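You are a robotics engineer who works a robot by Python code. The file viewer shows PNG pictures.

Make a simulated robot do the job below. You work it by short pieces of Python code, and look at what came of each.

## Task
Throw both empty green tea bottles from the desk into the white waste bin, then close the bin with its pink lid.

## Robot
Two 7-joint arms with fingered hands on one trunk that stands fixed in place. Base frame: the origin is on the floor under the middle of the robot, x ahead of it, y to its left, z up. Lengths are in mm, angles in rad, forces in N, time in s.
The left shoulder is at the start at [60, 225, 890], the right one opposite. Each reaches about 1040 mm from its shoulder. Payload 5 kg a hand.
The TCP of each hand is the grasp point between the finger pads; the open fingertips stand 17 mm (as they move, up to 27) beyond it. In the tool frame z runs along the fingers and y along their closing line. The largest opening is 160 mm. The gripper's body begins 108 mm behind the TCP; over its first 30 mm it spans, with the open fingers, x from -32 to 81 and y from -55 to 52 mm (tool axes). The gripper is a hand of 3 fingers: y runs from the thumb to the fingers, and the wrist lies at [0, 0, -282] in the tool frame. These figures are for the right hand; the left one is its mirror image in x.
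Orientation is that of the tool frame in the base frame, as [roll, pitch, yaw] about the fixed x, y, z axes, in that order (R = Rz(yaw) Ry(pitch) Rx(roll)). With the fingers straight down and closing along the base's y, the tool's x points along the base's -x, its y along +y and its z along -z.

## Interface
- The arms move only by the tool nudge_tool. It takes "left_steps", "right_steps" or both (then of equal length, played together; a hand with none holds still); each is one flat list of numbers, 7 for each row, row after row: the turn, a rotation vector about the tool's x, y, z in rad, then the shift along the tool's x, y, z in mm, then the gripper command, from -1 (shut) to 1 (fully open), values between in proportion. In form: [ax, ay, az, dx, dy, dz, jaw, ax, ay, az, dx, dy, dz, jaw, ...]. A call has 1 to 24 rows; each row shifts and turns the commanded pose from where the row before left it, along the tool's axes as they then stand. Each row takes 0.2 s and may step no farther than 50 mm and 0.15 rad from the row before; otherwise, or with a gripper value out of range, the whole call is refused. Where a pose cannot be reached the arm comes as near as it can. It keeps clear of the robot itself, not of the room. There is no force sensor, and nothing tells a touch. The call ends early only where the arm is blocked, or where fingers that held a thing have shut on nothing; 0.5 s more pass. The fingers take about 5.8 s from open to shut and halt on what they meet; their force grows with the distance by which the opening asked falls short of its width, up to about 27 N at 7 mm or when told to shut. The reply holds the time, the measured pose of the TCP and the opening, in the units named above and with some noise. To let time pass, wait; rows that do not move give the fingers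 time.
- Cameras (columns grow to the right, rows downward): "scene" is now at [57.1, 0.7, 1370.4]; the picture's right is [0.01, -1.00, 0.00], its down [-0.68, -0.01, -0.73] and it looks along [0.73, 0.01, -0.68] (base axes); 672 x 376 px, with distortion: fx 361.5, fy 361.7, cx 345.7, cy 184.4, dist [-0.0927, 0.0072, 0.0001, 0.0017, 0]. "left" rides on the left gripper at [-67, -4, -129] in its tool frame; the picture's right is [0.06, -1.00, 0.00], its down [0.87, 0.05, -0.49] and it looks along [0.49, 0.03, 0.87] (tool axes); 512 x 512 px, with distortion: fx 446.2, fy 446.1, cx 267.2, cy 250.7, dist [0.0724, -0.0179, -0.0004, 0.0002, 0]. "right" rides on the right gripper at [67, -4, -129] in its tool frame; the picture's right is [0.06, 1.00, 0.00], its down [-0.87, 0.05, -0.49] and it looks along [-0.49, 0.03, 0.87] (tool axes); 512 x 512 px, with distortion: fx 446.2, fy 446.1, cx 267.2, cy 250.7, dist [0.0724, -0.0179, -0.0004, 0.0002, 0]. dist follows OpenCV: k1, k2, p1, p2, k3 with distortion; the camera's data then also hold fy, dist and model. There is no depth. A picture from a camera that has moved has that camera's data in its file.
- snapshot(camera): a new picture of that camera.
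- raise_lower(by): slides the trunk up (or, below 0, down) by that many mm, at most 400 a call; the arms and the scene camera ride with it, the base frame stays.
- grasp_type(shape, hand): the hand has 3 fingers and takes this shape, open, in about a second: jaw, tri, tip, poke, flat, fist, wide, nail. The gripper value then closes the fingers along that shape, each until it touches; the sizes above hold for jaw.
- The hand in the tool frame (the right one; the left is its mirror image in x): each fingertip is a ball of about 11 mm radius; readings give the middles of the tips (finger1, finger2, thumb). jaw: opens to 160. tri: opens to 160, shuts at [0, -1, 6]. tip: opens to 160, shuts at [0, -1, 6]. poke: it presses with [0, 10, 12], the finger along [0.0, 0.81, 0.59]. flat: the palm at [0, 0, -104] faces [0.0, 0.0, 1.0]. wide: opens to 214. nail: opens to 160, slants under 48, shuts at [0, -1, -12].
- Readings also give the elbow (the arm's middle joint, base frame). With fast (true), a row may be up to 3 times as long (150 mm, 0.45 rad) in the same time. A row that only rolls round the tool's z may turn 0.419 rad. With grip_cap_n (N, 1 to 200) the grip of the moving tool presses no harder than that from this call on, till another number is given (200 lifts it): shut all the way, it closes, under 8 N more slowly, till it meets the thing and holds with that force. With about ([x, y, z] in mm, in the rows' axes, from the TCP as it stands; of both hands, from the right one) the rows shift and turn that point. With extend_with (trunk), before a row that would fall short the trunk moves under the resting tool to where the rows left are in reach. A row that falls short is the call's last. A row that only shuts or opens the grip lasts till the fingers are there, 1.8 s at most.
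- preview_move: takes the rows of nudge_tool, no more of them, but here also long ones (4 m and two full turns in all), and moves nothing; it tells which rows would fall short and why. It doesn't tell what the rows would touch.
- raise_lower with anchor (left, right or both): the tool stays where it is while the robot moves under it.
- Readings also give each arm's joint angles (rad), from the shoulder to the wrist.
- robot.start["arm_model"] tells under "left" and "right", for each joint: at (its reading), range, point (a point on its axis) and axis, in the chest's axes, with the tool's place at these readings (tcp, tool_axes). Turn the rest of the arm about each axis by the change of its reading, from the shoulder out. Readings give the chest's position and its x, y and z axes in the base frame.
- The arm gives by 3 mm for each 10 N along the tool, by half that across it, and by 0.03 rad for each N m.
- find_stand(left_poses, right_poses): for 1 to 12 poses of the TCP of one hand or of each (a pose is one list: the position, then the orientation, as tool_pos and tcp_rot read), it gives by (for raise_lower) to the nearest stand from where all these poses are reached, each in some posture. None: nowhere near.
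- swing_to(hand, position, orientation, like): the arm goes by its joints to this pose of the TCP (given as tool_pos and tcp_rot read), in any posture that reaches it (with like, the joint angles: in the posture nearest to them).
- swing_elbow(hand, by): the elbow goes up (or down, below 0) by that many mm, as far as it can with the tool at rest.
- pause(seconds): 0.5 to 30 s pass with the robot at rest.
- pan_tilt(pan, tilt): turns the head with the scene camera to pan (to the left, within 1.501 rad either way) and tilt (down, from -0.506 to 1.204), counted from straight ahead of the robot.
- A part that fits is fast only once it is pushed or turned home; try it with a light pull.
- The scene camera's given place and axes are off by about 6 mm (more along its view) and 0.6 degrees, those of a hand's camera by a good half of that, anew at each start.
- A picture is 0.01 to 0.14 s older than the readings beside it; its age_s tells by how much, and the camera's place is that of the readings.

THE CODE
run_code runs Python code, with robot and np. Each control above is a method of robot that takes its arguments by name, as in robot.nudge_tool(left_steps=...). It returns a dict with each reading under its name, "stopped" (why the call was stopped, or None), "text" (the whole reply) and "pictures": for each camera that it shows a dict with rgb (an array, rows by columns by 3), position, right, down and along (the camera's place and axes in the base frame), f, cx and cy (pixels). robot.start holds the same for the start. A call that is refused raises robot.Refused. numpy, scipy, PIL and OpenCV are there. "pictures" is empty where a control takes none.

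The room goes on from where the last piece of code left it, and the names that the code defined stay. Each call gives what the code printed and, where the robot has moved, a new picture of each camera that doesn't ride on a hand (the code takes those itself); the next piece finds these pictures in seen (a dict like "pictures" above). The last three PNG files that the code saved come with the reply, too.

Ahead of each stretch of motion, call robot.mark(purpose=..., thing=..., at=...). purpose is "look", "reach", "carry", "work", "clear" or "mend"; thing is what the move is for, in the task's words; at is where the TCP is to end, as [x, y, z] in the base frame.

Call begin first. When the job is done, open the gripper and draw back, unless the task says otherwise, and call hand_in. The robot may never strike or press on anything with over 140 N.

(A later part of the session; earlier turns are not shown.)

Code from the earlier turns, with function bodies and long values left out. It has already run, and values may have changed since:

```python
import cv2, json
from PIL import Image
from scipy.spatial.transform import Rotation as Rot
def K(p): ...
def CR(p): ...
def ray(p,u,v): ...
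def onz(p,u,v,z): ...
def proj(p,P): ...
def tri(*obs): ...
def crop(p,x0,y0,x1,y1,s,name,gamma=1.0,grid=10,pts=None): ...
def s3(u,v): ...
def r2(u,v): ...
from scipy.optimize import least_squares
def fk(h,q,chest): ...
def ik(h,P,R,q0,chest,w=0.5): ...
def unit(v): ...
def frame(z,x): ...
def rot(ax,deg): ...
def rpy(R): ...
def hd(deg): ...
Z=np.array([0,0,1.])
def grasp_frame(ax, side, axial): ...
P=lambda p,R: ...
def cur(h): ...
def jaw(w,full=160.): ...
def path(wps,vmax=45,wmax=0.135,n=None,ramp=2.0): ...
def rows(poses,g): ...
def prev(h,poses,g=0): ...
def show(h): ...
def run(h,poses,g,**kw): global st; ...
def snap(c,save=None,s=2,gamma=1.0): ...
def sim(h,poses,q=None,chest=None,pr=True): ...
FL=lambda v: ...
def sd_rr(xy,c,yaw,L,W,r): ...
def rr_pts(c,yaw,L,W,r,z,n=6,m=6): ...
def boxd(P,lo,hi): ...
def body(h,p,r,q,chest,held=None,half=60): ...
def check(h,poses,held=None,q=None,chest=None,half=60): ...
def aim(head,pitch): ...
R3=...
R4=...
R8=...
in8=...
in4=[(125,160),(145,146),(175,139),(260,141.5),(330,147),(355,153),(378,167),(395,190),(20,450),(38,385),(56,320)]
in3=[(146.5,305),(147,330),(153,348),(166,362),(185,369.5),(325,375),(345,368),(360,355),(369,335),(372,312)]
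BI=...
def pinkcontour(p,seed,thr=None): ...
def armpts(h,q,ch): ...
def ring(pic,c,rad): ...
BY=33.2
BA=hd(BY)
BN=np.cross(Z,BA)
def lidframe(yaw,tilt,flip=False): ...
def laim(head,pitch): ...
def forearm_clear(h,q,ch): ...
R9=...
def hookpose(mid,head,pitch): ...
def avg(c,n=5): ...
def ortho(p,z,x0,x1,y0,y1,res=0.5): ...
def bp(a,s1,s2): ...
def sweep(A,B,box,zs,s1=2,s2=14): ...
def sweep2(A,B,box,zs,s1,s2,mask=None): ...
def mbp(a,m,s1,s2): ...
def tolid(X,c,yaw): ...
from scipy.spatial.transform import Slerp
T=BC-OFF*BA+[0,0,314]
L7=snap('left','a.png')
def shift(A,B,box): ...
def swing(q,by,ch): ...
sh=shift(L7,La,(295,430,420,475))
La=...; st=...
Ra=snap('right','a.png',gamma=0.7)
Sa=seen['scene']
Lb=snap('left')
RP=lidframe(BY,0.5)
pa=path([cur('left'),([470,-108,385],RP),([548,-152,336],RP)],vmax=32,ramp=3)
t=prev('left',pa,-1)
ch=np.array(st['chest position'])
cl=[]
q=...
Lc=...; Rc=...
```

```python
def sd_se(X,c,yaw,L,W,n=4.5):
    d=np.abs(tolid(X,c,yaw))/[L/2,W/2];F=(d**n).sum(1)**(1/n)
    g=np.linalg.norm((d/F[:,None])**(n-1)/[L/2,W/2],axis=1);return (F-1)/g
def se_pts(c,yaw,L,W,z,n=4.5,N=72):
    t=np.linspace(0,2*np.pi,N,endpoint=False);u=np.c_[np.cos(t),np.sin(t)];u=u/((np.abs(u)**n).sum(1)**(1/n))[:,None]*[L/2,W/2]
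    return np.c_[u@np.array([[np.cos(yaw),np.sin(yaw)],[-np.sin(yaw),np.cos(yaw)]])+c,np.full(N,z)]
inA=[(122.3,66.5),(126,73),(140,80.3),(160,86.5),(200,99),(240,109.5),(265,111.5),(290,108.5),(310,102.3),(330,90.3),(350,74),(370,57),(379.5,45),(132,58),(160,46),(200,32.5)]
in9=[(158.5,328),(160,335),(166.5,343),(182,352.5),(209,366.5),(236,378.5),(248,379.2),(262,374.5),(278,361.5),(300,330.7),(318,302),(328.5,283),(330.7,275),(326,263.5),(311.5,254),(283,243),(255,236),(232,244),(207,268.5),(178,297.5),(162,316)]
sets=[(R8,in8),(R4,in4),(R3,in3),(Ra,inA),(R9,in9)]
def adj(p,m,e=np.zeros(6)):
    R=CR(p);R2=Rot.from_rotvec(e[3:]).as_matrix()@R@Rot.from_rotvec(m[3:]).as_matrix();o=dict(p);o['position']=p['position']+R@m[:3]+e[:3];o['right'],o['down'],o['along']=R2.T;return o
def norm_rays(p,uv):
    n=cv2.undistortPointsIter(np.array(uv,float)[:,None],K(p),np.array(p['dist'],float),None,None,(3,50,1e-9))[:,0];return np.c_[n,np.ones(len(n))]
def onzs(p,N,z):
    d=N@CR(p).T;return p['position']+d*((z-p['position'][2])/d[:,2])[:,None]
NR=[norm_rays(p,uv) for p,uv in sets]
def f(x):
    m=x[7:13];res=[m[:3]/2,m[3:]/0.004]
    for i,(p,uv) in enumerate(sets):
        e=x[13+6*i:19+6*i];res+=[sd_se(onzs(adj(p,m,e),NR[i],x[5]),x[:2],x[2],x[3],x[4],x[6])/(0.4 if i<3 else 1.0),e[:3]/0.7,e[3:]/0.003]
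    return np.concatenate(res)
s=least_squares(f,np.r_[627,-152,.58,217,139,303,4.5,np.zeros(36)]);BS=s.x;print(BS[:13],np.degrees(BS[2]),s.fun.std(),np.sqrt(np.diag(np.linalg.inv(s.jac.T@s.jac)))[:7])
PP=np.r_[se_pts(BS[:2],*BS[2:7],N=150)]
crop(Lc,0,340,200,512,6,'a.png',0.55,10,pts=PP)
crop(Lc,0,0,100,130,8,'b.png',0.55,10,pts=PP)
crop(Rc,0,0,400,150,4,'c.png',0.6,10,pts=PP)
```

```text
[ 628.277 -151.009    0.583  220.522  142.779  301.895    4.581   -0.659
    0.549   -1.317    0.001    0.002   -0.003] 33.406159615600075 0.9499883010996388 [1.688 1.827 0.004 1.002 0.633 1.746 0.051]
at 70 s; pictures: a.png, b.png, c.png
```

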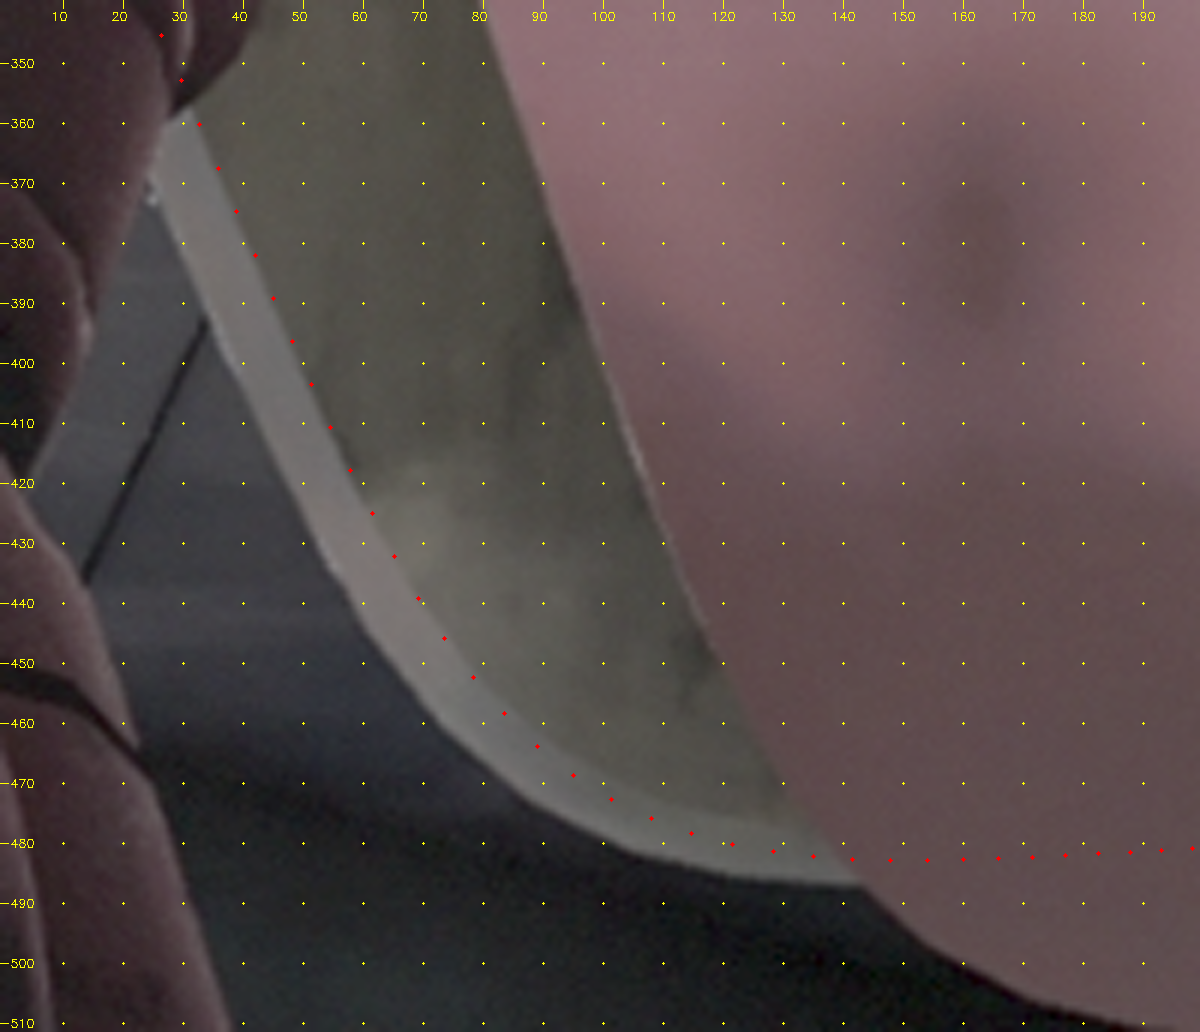

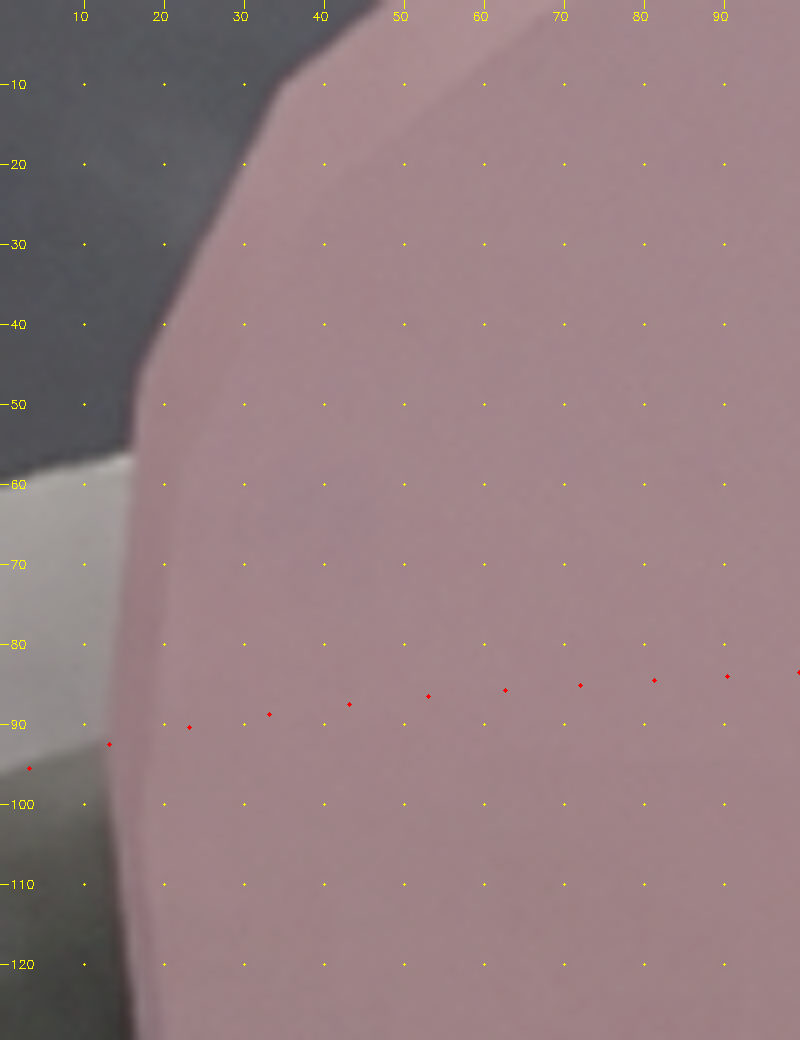

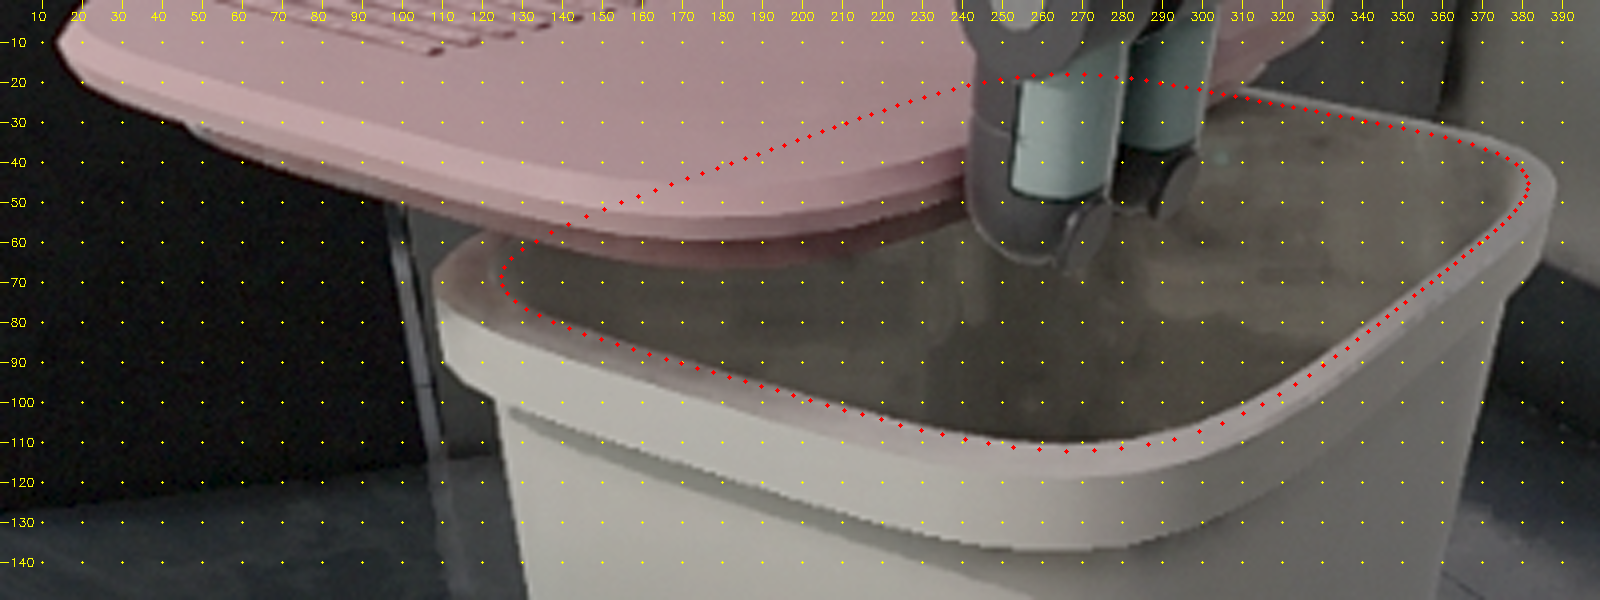

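```python
p,r=cur('left')
rimc=[(0.5,96),(12,92),(32,358.5),(42,382),(51.5,403.5),(58.5,418),(66,432),(74.5,445),(84.5,456.5),(96,466.5),(108,472.5),(121,476.5),(132,478)]
N=norm_rays(Lc,rimc)
s=least_squares(lambda x:np.r_[sd_se(onzs(Lc,N,x[3]),x[:2],x[2],BS[3],BS[4],BS[6]),(x[2]-BS[2])*100],[628,-151,.583,302]);print('rim by left cam',s.x,np.degrees(s.x[2]),s.fun.round(1));BL=s.x
def lidfit(pic,p,r,ztop,edge,ribs,tab):
    X=np.array([onz(pic,u,v,ztop-0.8) for u,v in edge]);Xt=(X-p)@r
    s=least_squares(lambda x:sd_se(Xt,x[:2],x[2],x[3],x[4]),[42,0,0,228,148]);print(s.x,np.degrees(s.x[2]),s.fun.std())
    print(((np.array([onz(pic,u,v,ztop+.6) for u,v in ribs])-p)@r).round(1).tolist(),((np.array([onz(pic,u,v,ztop) for u,v in tab])-p)@r).round(1).tolist())
edge=[(34.5,10),(17,46),(13,92),(16.5,128),(81,345),(100,401),(118,445),(132,474),(149,493),(170,506),(260,511.5),(350,508.5),(400,499),(425,485),(439,470),(455,439),(468,394),(475,360),(497,250)]
lidfit(Lc,p,r,p[2]-4.6,edge,[(300,109.5),(462,98),(308,469.5),(406,466.5)],[(494,283),(476,356.5)])
print('cam',r.T@(Lc['position']-p))
```

```text
rim by left cam [ 629.638 -152.519    0.584  299.098] 33.46705170376137 [-0.1  0.1  0.1  0.1  0.1  0.  -0.  -0.1 -0.3  0.1 -0.   0.1 -0.   0.1]
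[ 43.245  -2.199   0.005 236.522 154.397] 0.2742873479507854 0.3441001803754455
[[-38.4, -12.5, 3.9], [-38.1, -58.6, 4.2], [127.8, -11.6, 4.6], [128.1, -57.2, 4.9]] [[27.3, -80.0, 5.2], [62.2, -79.2, 5.4]]
cam [ -67.594   -4.86  -130.242]
at 70 s; pictures: none, as the robot has not moved
```

```python
def lid_model(x):
    R=Rot.from_euler('xyz',[x[3],x[4],x[5]]).as_matrix()
    top=se_pts(np.zeros(2),0,230.3-5,149.6-4,0,N=240);out=se_pts(np.zeros(2),0,230.3,149.6,-2.5,N=240);low=out-[0,0,3]
    return [a@R.T+x[:3] for a in (top,out,low)],R
def hull_res(pic,x,pts):
    Ms,R=lid_model(x);uv=proj(pic,np.vstack(Ms[:2])).astype(np.float32);h=cv2.convexHull(uv)
    return np.array([cv2.pointPolygonTest(h,(float(u),float(v)),True) for u,v in pts])
def lidpose(pic,edge,ribs,x0):
    def f(x):
        R=lid_model(x)[1];rb=np.array([[-x[6],x[7],.6],[-x[6],x[8],.6],[x[6],x[7],.6],[x[6],x[8],.6]])@R.T+x[:3]
        return np.r_[hull_res(pic,x,edge),(proj(pic,rb)-ribs).ravel(),x[3]/0.01]
    s=least_squares(f,x0,diff_step=None,x_scale=[1,1,1,.01,.01,.01,1,1,1],jac=lambda x:np.array([(f(x+d)-f(x-d))/(2*d.sum()) for d in np.diag([.1,.1,.1,.001,.001,.001,.1,.1,.1])]).T)
    return s.x,s.fun.std()
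ribs=np.array([(300,109.5),(462,98),(308,469.5),(406,466.5)])
x,e=lidpose(Lc,edge,ribs,np.r_[p+r@[42,-2,4],0,0,.583,80,11,55]);print(x,np.degrees(x[3:6]),e,'in tool',r.T@(x[:3]-p));LX=x
print('shift needed',BL[:2]-x[:2],'top above rim',x[2]-BL[3],'yaw',np.degrees(BL[2]-x[5]))
Ms,_=lid_model(x);crop(Rc,0,0,400,150,4,'a.png',0.6,0,pts=np.vstack([m[::3] for m in Ms]))
```

```text
[ 580.799 -125.658  336.285   -0.004    0.006    0.576   79.917    9.134
   53.107] [-0.239  0.338 33.031] 0.8565560763098123 in tool [40.144 -2.612 -0.907]
shift needed [ 48.839 -26.861] top above rim 37.18679771870961 yaw 0.43642118288088294
at 70 s; pictures: a.png
```

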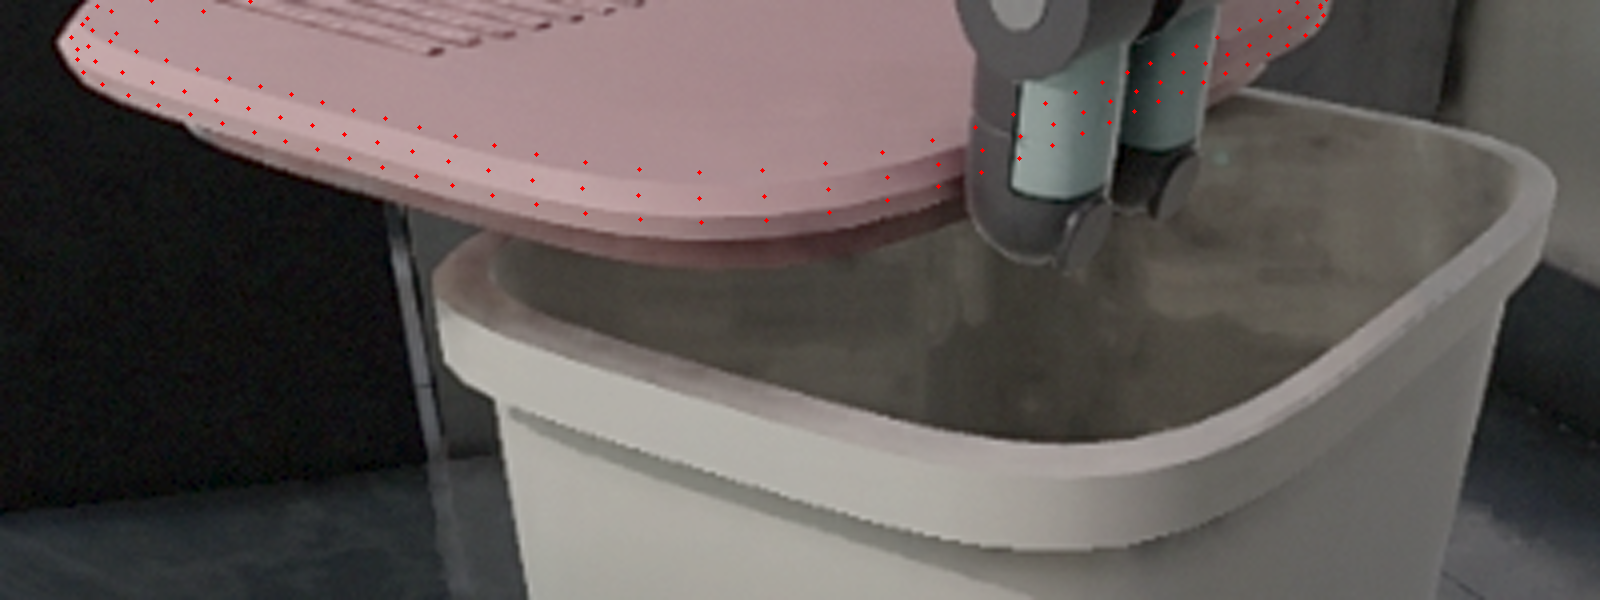

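```python
p,r=cur('left');RP=rot(Z,0.3)@rot(BN,-0.3)@r;d=np.array([48.3,-27.3,0])
pa=[(p,r)]+[(p+d*a+[0,0,-h],RP) for a,h in ((.15,3),(.45,7),(.75,9),(.94,10),(1,12),(1,15.5))]
robot.mark(purpose='carry',thing='pink lid',at=FL(p+d-[0,0,26]))
run('left',pa,-1)
Ld=snap('left','b.png',gamma=0.7);Rd=snap('right');crop(Rd,90,0,410,160,5,'a.png',0.6,10)
Sd=snap('scene');crop(Sd,340,140,480,350,5,'c.png',0.6,0)
```

```text
71.2 None left [596.9, -177.9, 319.9] [-3.141, -0.01, 0.58] w 143.7 q [-0.108, 1.578, 1.082, 1.183, -2.042, 1.754, -0.253] elbow [454.6, 147.2, 640.1] tips [[-14.7, 81.0, 6.4], [15.0, 80.8, 5.8], [0.3, -85.7, 4.6]] chest [0.0, -1.0, 633.3]
err [-0.1 -0.7  0.2] [-0.005 -0.004 -0.007]
{"left joints allow a turn about the tool's z of": [2.793, -3.491]}
at 71 s; pictures: scene, b.png, a.png, c.png
```

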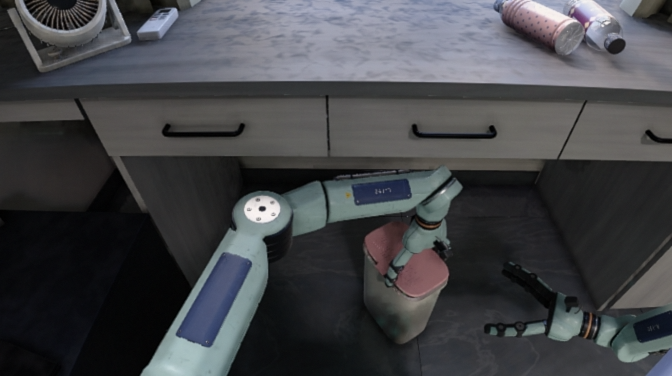

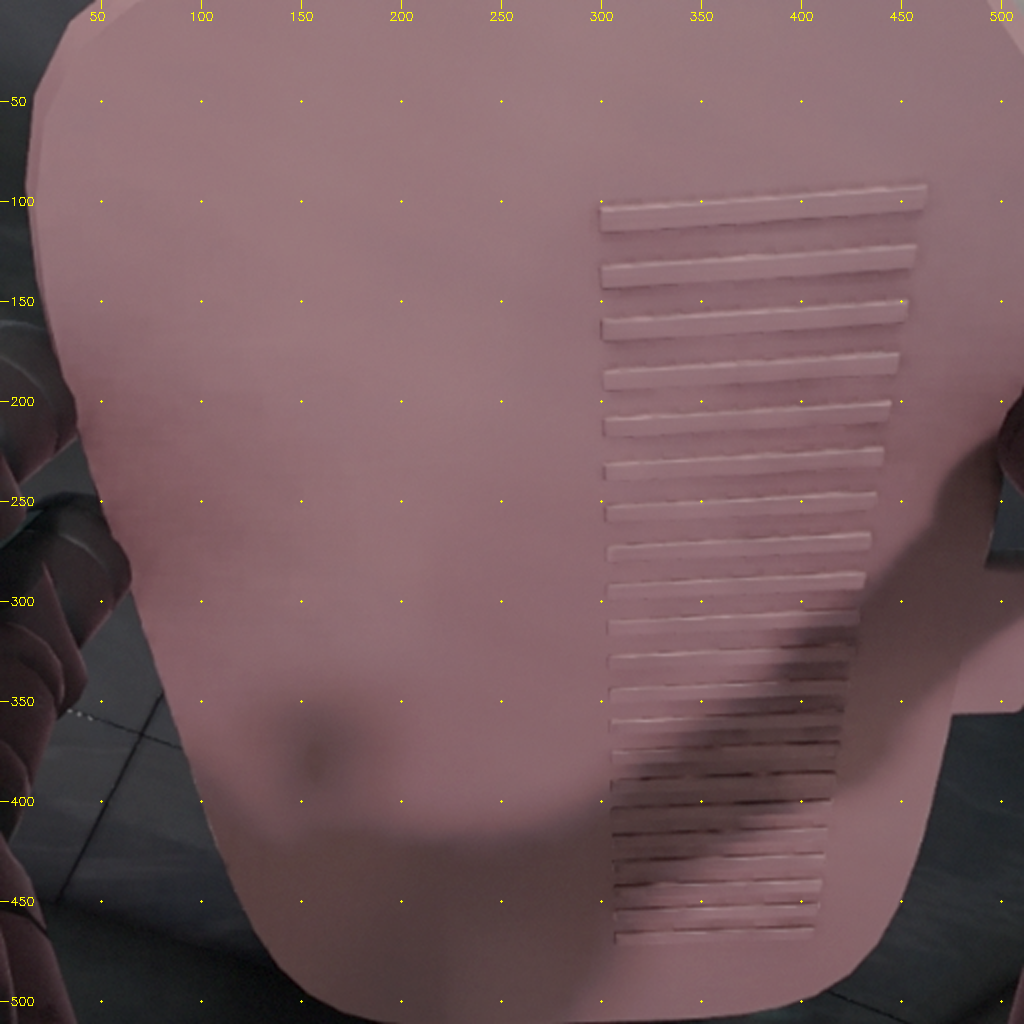

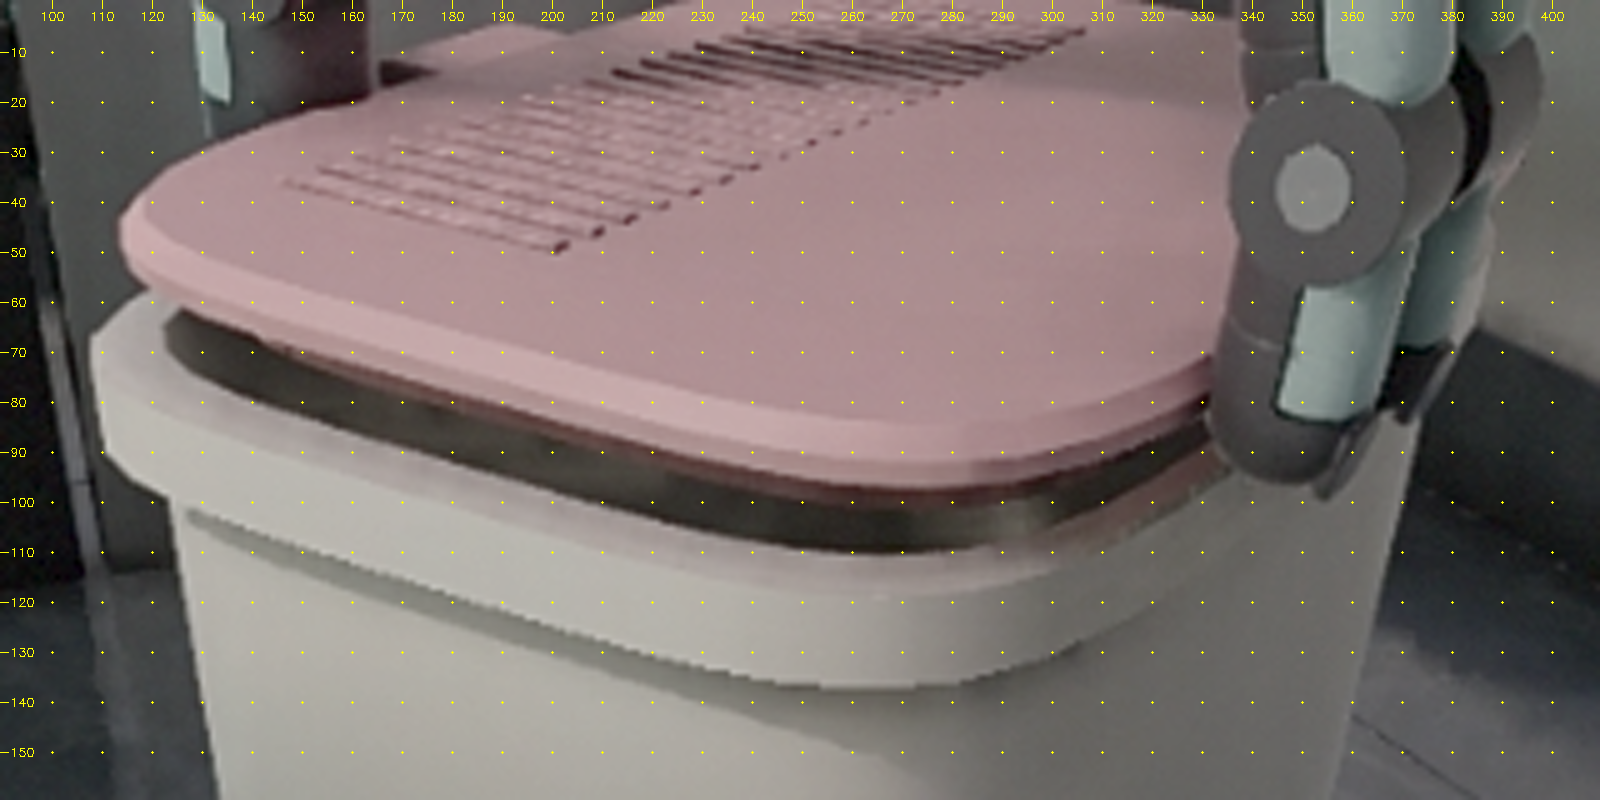

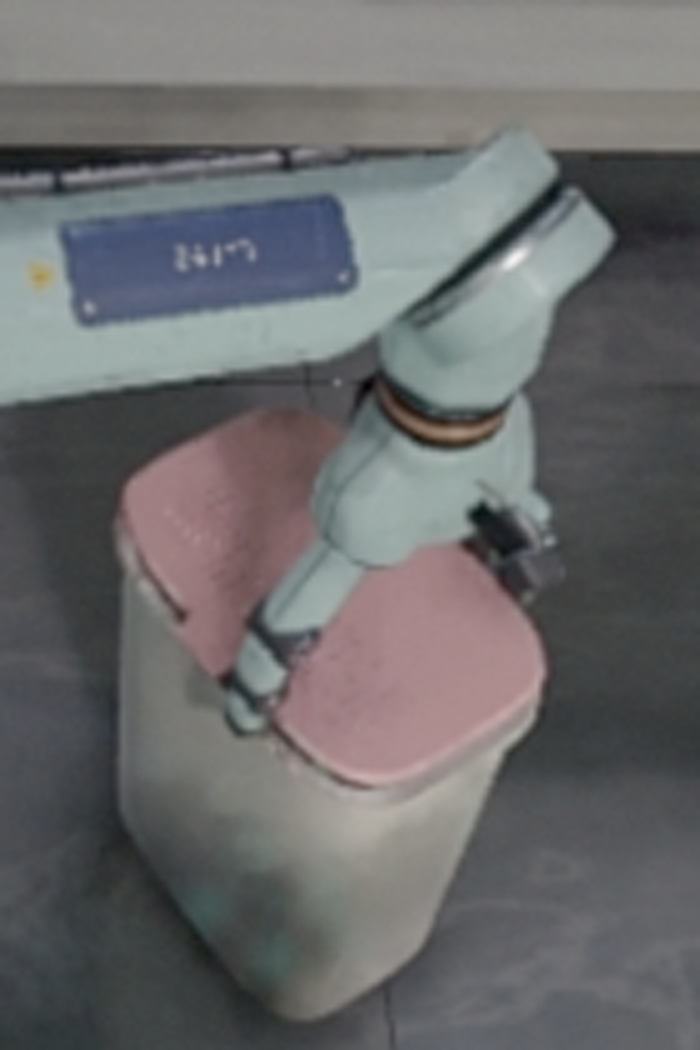

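```python
inC=[(122.3,67),(130,75.3),(150,82.5),(200,97.5),(240,108),(268,110),(300,104.5),(330,89),(360,64.5),(379.5,45)]
NC=norm_rays(Rd,inC)
s=least_squares(lambda e:np.r_[sd_se(onzs(adj(Rd,BS[7:13],e),NC,BS[5]),BS[:2],*BS[2:5],BS[6])/0.6,e[:3]/1,e[3:]/0.003],np.zeros(6));Rd2=adj(Rd,BS[7:13],s.x);print(s.x,s.fun[:10].round(1))
oe=norm_rays(Rd,[(113.7,45),(150,63.5),(200,77.5),(250,90),(275,92.3),(300,89.5),(330,77)]);te=norm_rays(Rd,[(120,36),(135,26.5),(160,19),(150,58),(200,71.5),(250,83),(280,84.5),(310,79)])
rb=np.array([(202,48.5),(305.5,6),(145,35.5)])
for k in (0.99,1.0,1.01):
    def f(x):
        R=rot(Z,np.degrees(x[3]));P_=k*np.array([[-80,9.1,.3],[80,9.1,.3],[-80,53.1,.3]])@R.T+x[:3]
        return np.r_[sd_se(onzs(Rd2,oe,x[2]-2.7),x[:2],x[3],230.3*k,149.6*k),sd_se(onzs(Rd2,te,x[2]),x[:2],x[3],225*k,146*k)*.7,(proj(Rd2,P_)-rb).ravel()*.3,(x[3]-.578)/.01]
    s=least_squares(f,[629,-152,318,.58]);dd=np.r_[s.x[:2]-BS[:2],0];print(k,s.x,'along',round(dd@BA,1),'across',round(dd@BN,1),'top above rim',round(s.x[2]-BS[5],1),'yaw',np.degrees(s.x[3]-BS[2]).round(2),s.fun.std().round(2))
a=np.hstack([Ld['rgb'][:70,:90],Ld['rgb'][:70,440:]]);Image.fromarray(cv2.resize((255*(a/255)**.6).astype(np.uint8),None,fx=8,fy=8,interpolation=cv2.INTER_CUBIC)).save('a.png')
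# plug size from the earlier side view
Rc2=Rd2
print([round(float(sd_se(onz(Rc2,u,v,z)[None],LX[:2],LX[5],230.3,149.6)[0]),1) for u,v,z in [(14,10,331),(46,31,323),(332,2,331),(317,15,323)]])
```

```text
[ 0.875 -0.249 -0.631 -0.002  0.    -0.003] [ 0.5  0.5 -0.7  0.1  0.9 -0.8 -0.3  1.2 -0.8  0.2]
0.99 [ 624.409 -165.186  322.366    0.577] along -11.0 across -9.7 top above rim 20.5 yaw -0.37 0.62
1.0 [ 626.217 -162.101  321.528    0.577] along -7.8 across -8.2 top above rim 19.6 yaw -0.37 0.63
1.01 [ 628.025 -159.016  320.69     0.577] along -4.6 across -6.6 top above rim 18.8 yaw -0.38 0.63
[1.9, -11.3, 2.9, -6.6]
at 71 s; pictures: a.png
```

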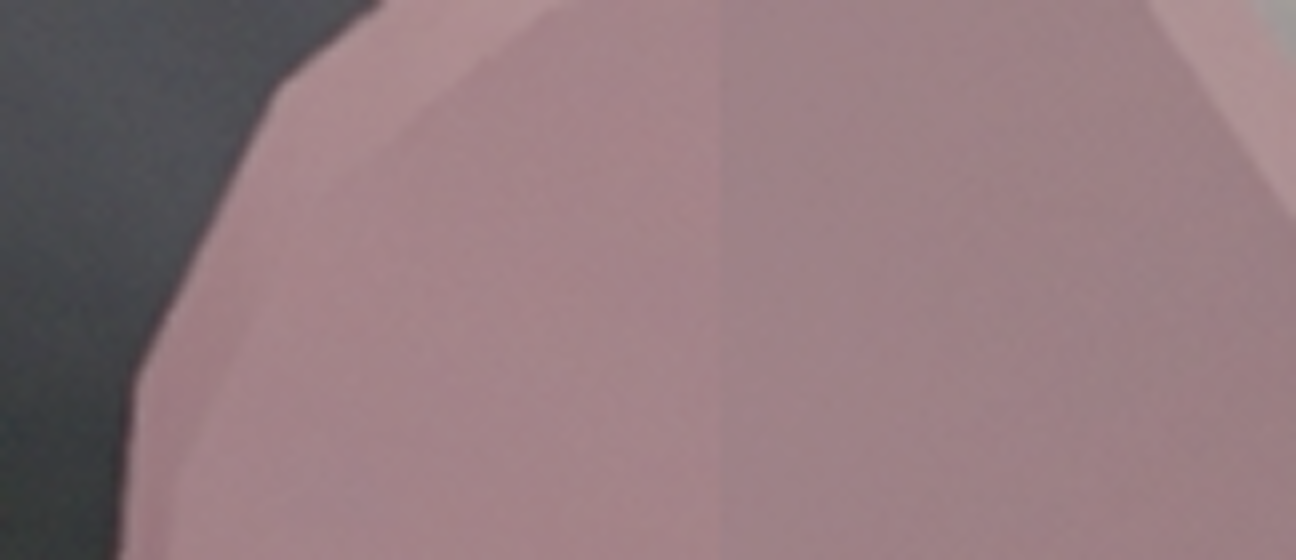

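```python
p,r=cur('left');RP=rot(Z,0.3)@rot(BN,0.15)@r;d=-2.1*BA+2.8*BN
pa=[(p,r)]+[(p+d*a+[0,0,-h],RP) for a,h in ((.8,1),(1,3),(1,6),(1,9),(1,11.5))]
robot.mark(purpose='carry',thing='pink lid',at=FL(pa[-1][0]))
run('left',pa,-1)
Le=snap('left','b.png',gamma=0.7);Re=snap('right');crop(Re,90,0,410,160,5,'a.png',0.6,10)
Se=snap('scene');crop(Se,350,210,460,350,8,'c.png',0.6,0)
```

```text
72.4 None left [593.7, -177.0, 312.7] [-3.139, -0.012, 0.587] w 143.4 q [-0.103, 1.585, 1.075, 1.19, -2.042, 1.742, -0.232] elbow [456.8, 147.3, 637.0] tips [[-14.7, 81.0, 6.4], [15.0, 80.8, 5.8], [0.3, -85.7, 4.6]] chest [-0.2, -1.0, 633.5]
err [ 0.09  -0.293  4.3  ] [ 0.004 -0.003  0.002]
{"left joints allow a turn about the tool's z of": [2.793, -3.491]}
at 72 s; pictures: scene, b.png, a.png, c.png
```

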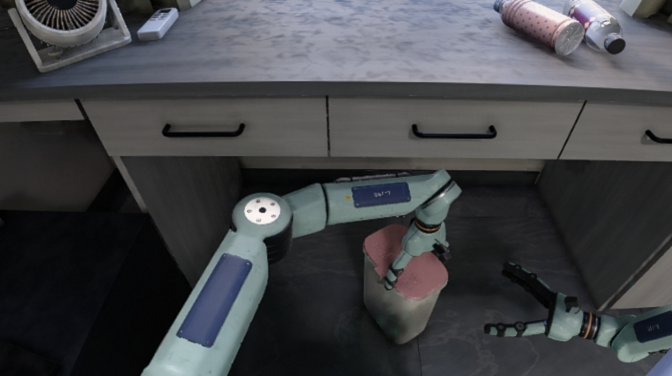

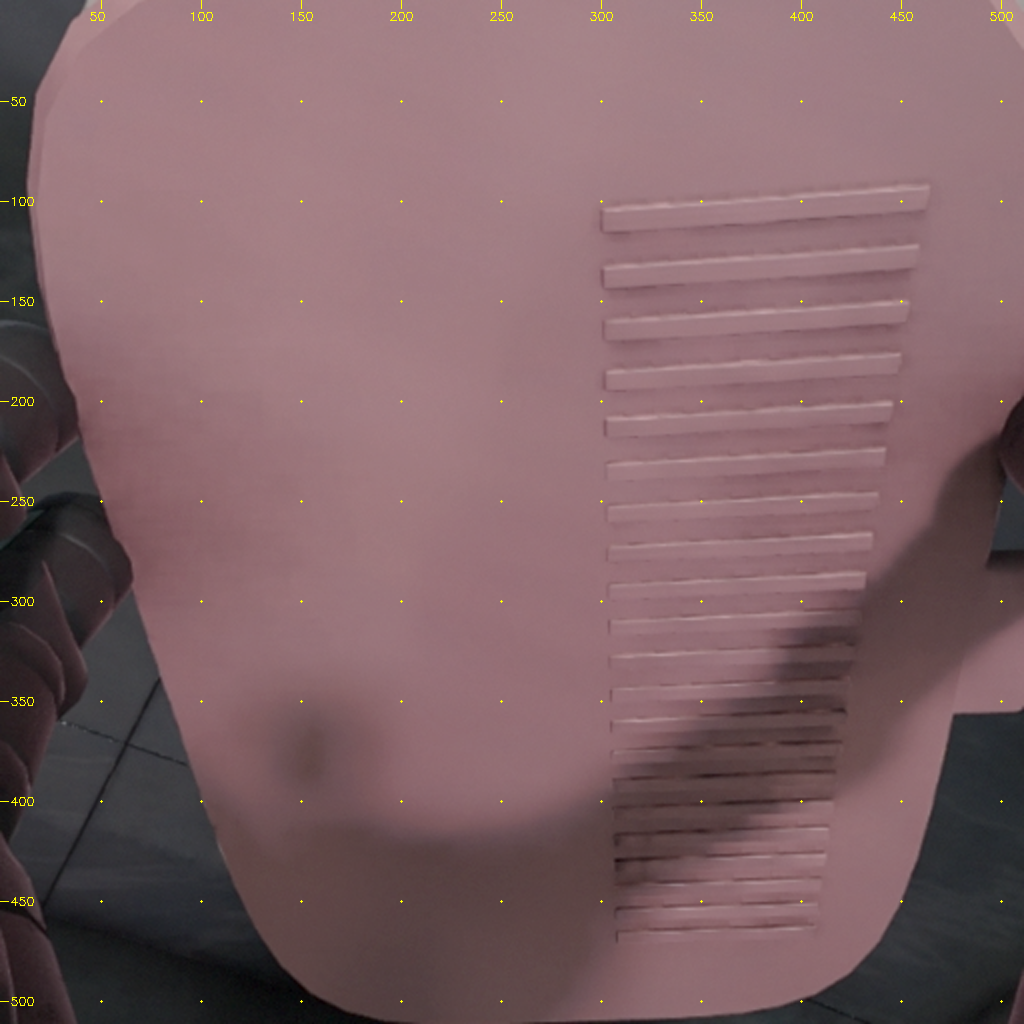

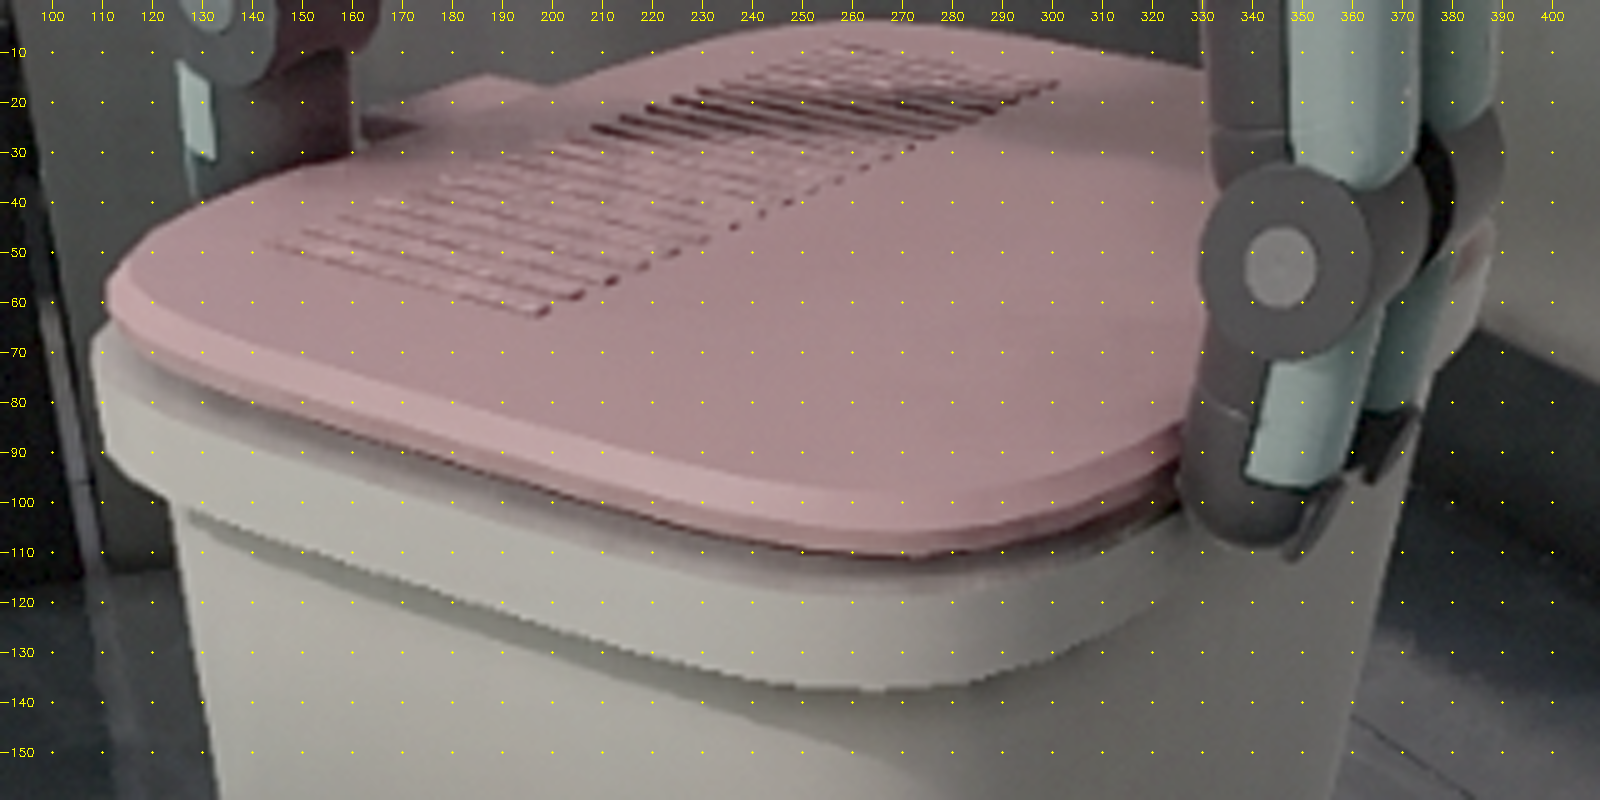

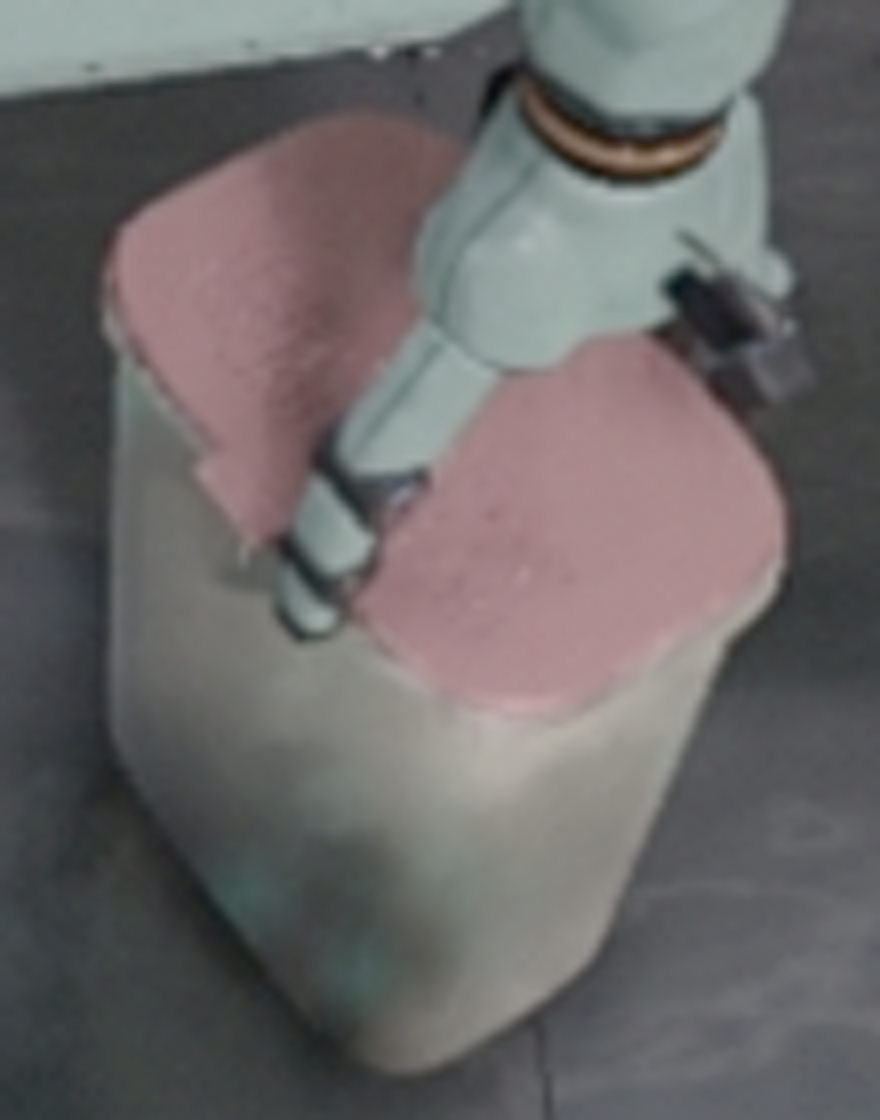

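```python
p,r=cur('left')
robot.mark(purpose='clear',thing='pink lid',at=FL(p))
st=robot.nudge_tool(left_steps=[0,0,0,0,0,-3.5,-1, 0,0,0,0,0,0,1]);show('left')
Lf=snap('left','b.png',gamma=0.7);Rf=snap('right');crop(Rf,90,0,410,160,5,'a.png',0.6,10)
```

```text
74.0 None left [593.8, -177.2, 312.4] [-3.141, -0.012, 0.59] w 159.7 q [-0.101, 1.585, 1.075, 1.194, -2.042, 1.738, -0.229] elbow [457.1, 146.5, 638.4] tips [[-14.8, 90.4, 6.1], [14.7, 90.4, 5.8], [-0.1, -92.1, 4.8]] chest [0.0, -1.0, 633.3]
at 74 s; pictures: scene, b.png, a.png
```

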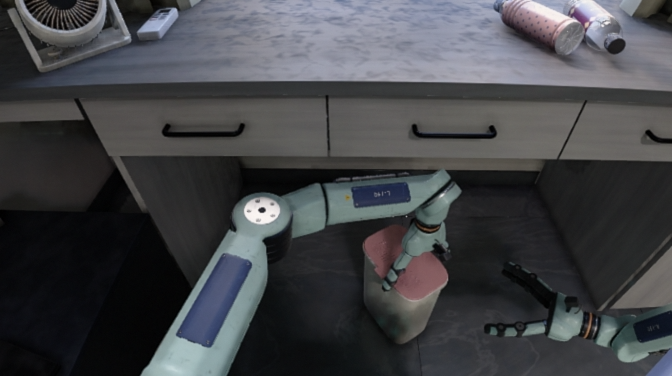

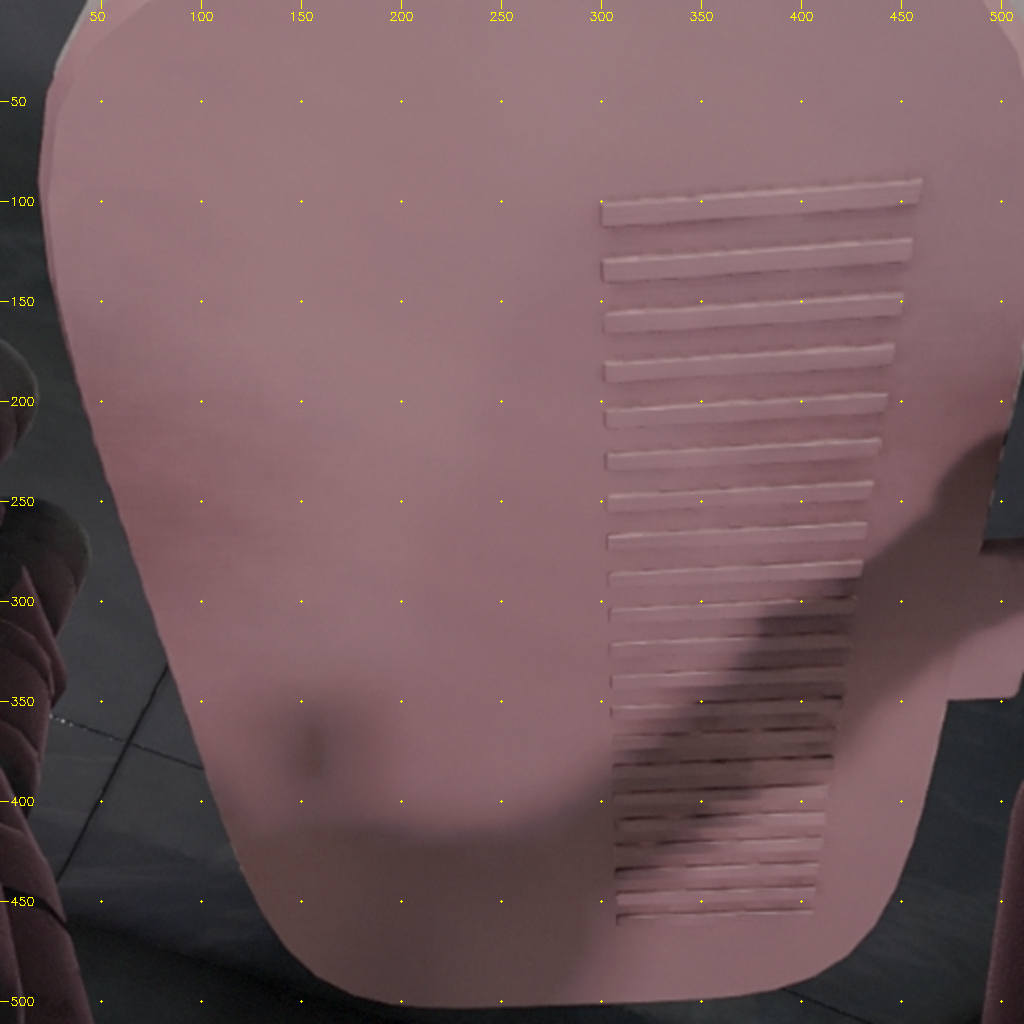

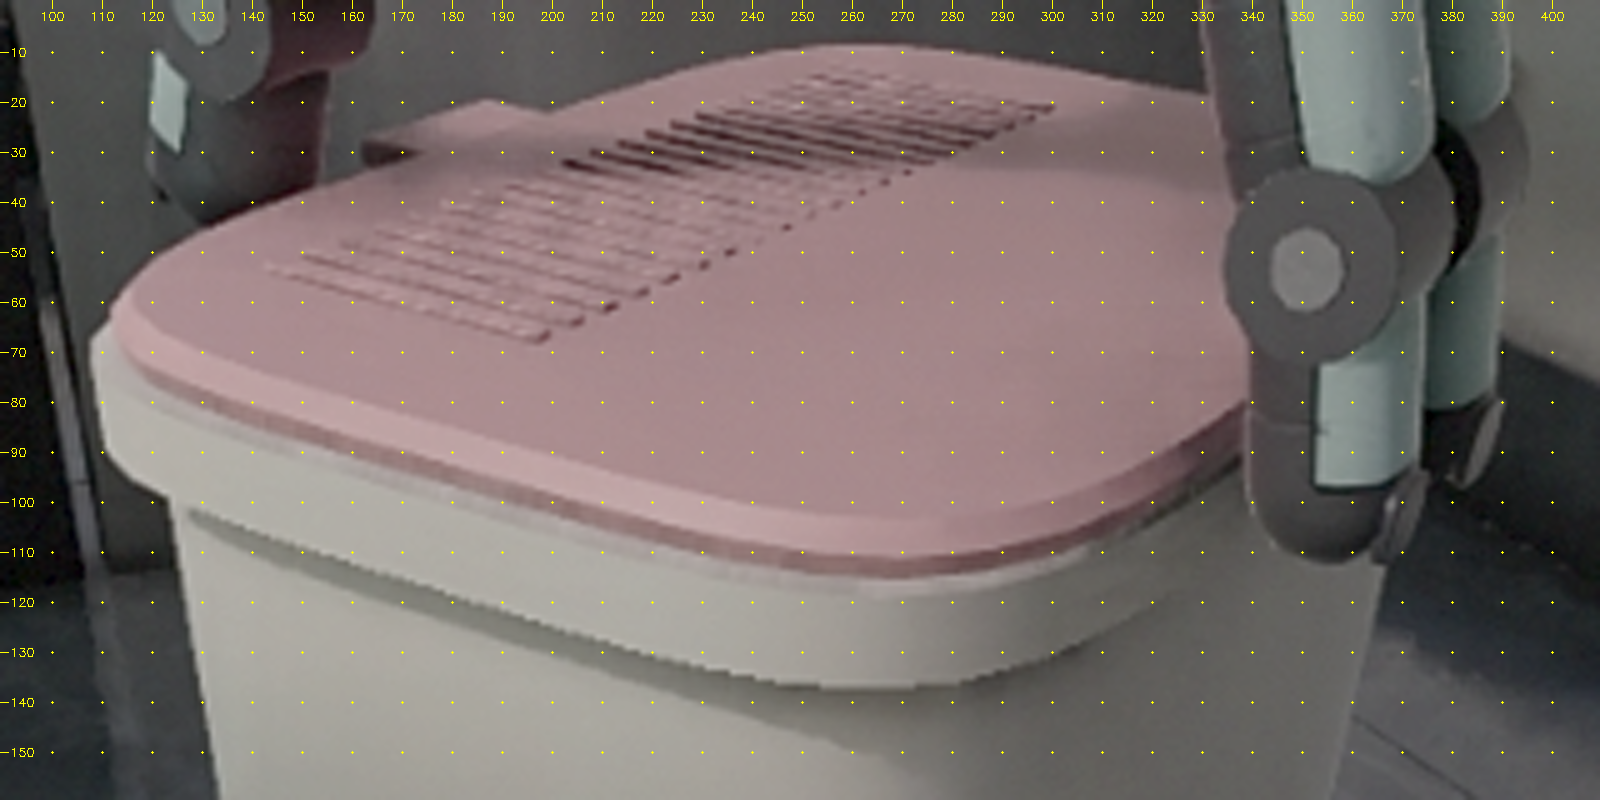

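```python
p,r=cur('left');C=p+r@[41,-2,0]
Fa=np.array([-15,66,6.]);Ta=np.array([0,-68,5.])
RQ=lidframe(33.6,10)
RQ=rot(BA,-np.degrees((((RQ@Ta)[2]-12)-((RQ@Fa)[2]-10.4))/134))@RQ
low=[(RQ@Fa)[2]-10.4,(RQ@Ta)[2]-12];print(low)
C[2]=306-np.mean(low);print(C)
sl=Slerp([0,1],Rot.from_matrix([r,RQ]))
pa=[(p,r),(p+[0,0,8],sl(.1).as_matrix()),(p+[0,0,16],sl(.25).as_matrix())]
for a,b in ((.04,.4),(.15,.55),(.32,.7),(.52,.82),(.72,.92),(.88,1),(.97,1),(1,1)):
    pp=p+(C-p)*a;pp[2]=C[2]+5.5;pa.append((pp,sl(b).as_matrix()))
pa+=[(C+[0,0,h],RQ) for h in (3,0,-3,-5.5)]
g=[1,1]+[jaw(112)]*(len(pa)-3)
ch=np.array(st['chest position']);q=np.array(st['left_joint angles']);cl=[]
for pp,rr in pa[1:]:
    q,e=ik('left',pp,rr,q,ch,w=2.0);cl.append(min(forearm_clear('left',q,ch)))
print(cl);t=prev('left',pa,g)
if 'every row' in t and min(cl)>12 and abs(low[0]-low[1])<0.5:
    robot.mark(purpose='work',thing='pink lid',at=FL(pa[-1][0]))
    run('left',pa,g)
    Lg=snap('left','b.png',gamma=0.7);Rg=snap('right');crop(Rg,90,0,410,160,5,'a.png',0.6,10)
```

```text
[np.float64(-17.931349626482152), np.float64(-17.933136793458726)]
[ 626.753 -152.729  323.932]
[23, 19, 20, 21, 22, 22, 21, 20, 19, 19, 21, 23, 26, 28]
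14 rows: every row is in reach
left fingertips at the last pose, as now bent (base frame): [[665.0, -235.0, 311.0], [690.0, -220.0, 316.0], [577.0, -75.0, 312.0]]
77.0 None left [628.0, -153.4, 326.8] [3.111, -0.17, 0.594] w 110.8 q [-0.108, 1.515, 1.0, 1.253, -2.105, 1.702, -0.161] elbow [455.0, 155.3, 660.2] tips [[-15.5, 66.5, 6.5], [14.7, 65.5, 6.2], [-0.3, -69.1, 3.6]] chest [-0.4, -0.9, 633.5]
err [ 1.247 -0.671  8.368] [-0.015 -0.005  0.002]
{"left joints allow a turn about the tool's z of": [2.793, -3.491]}
at 77 s; pictures: scene, b.png, a.png
```

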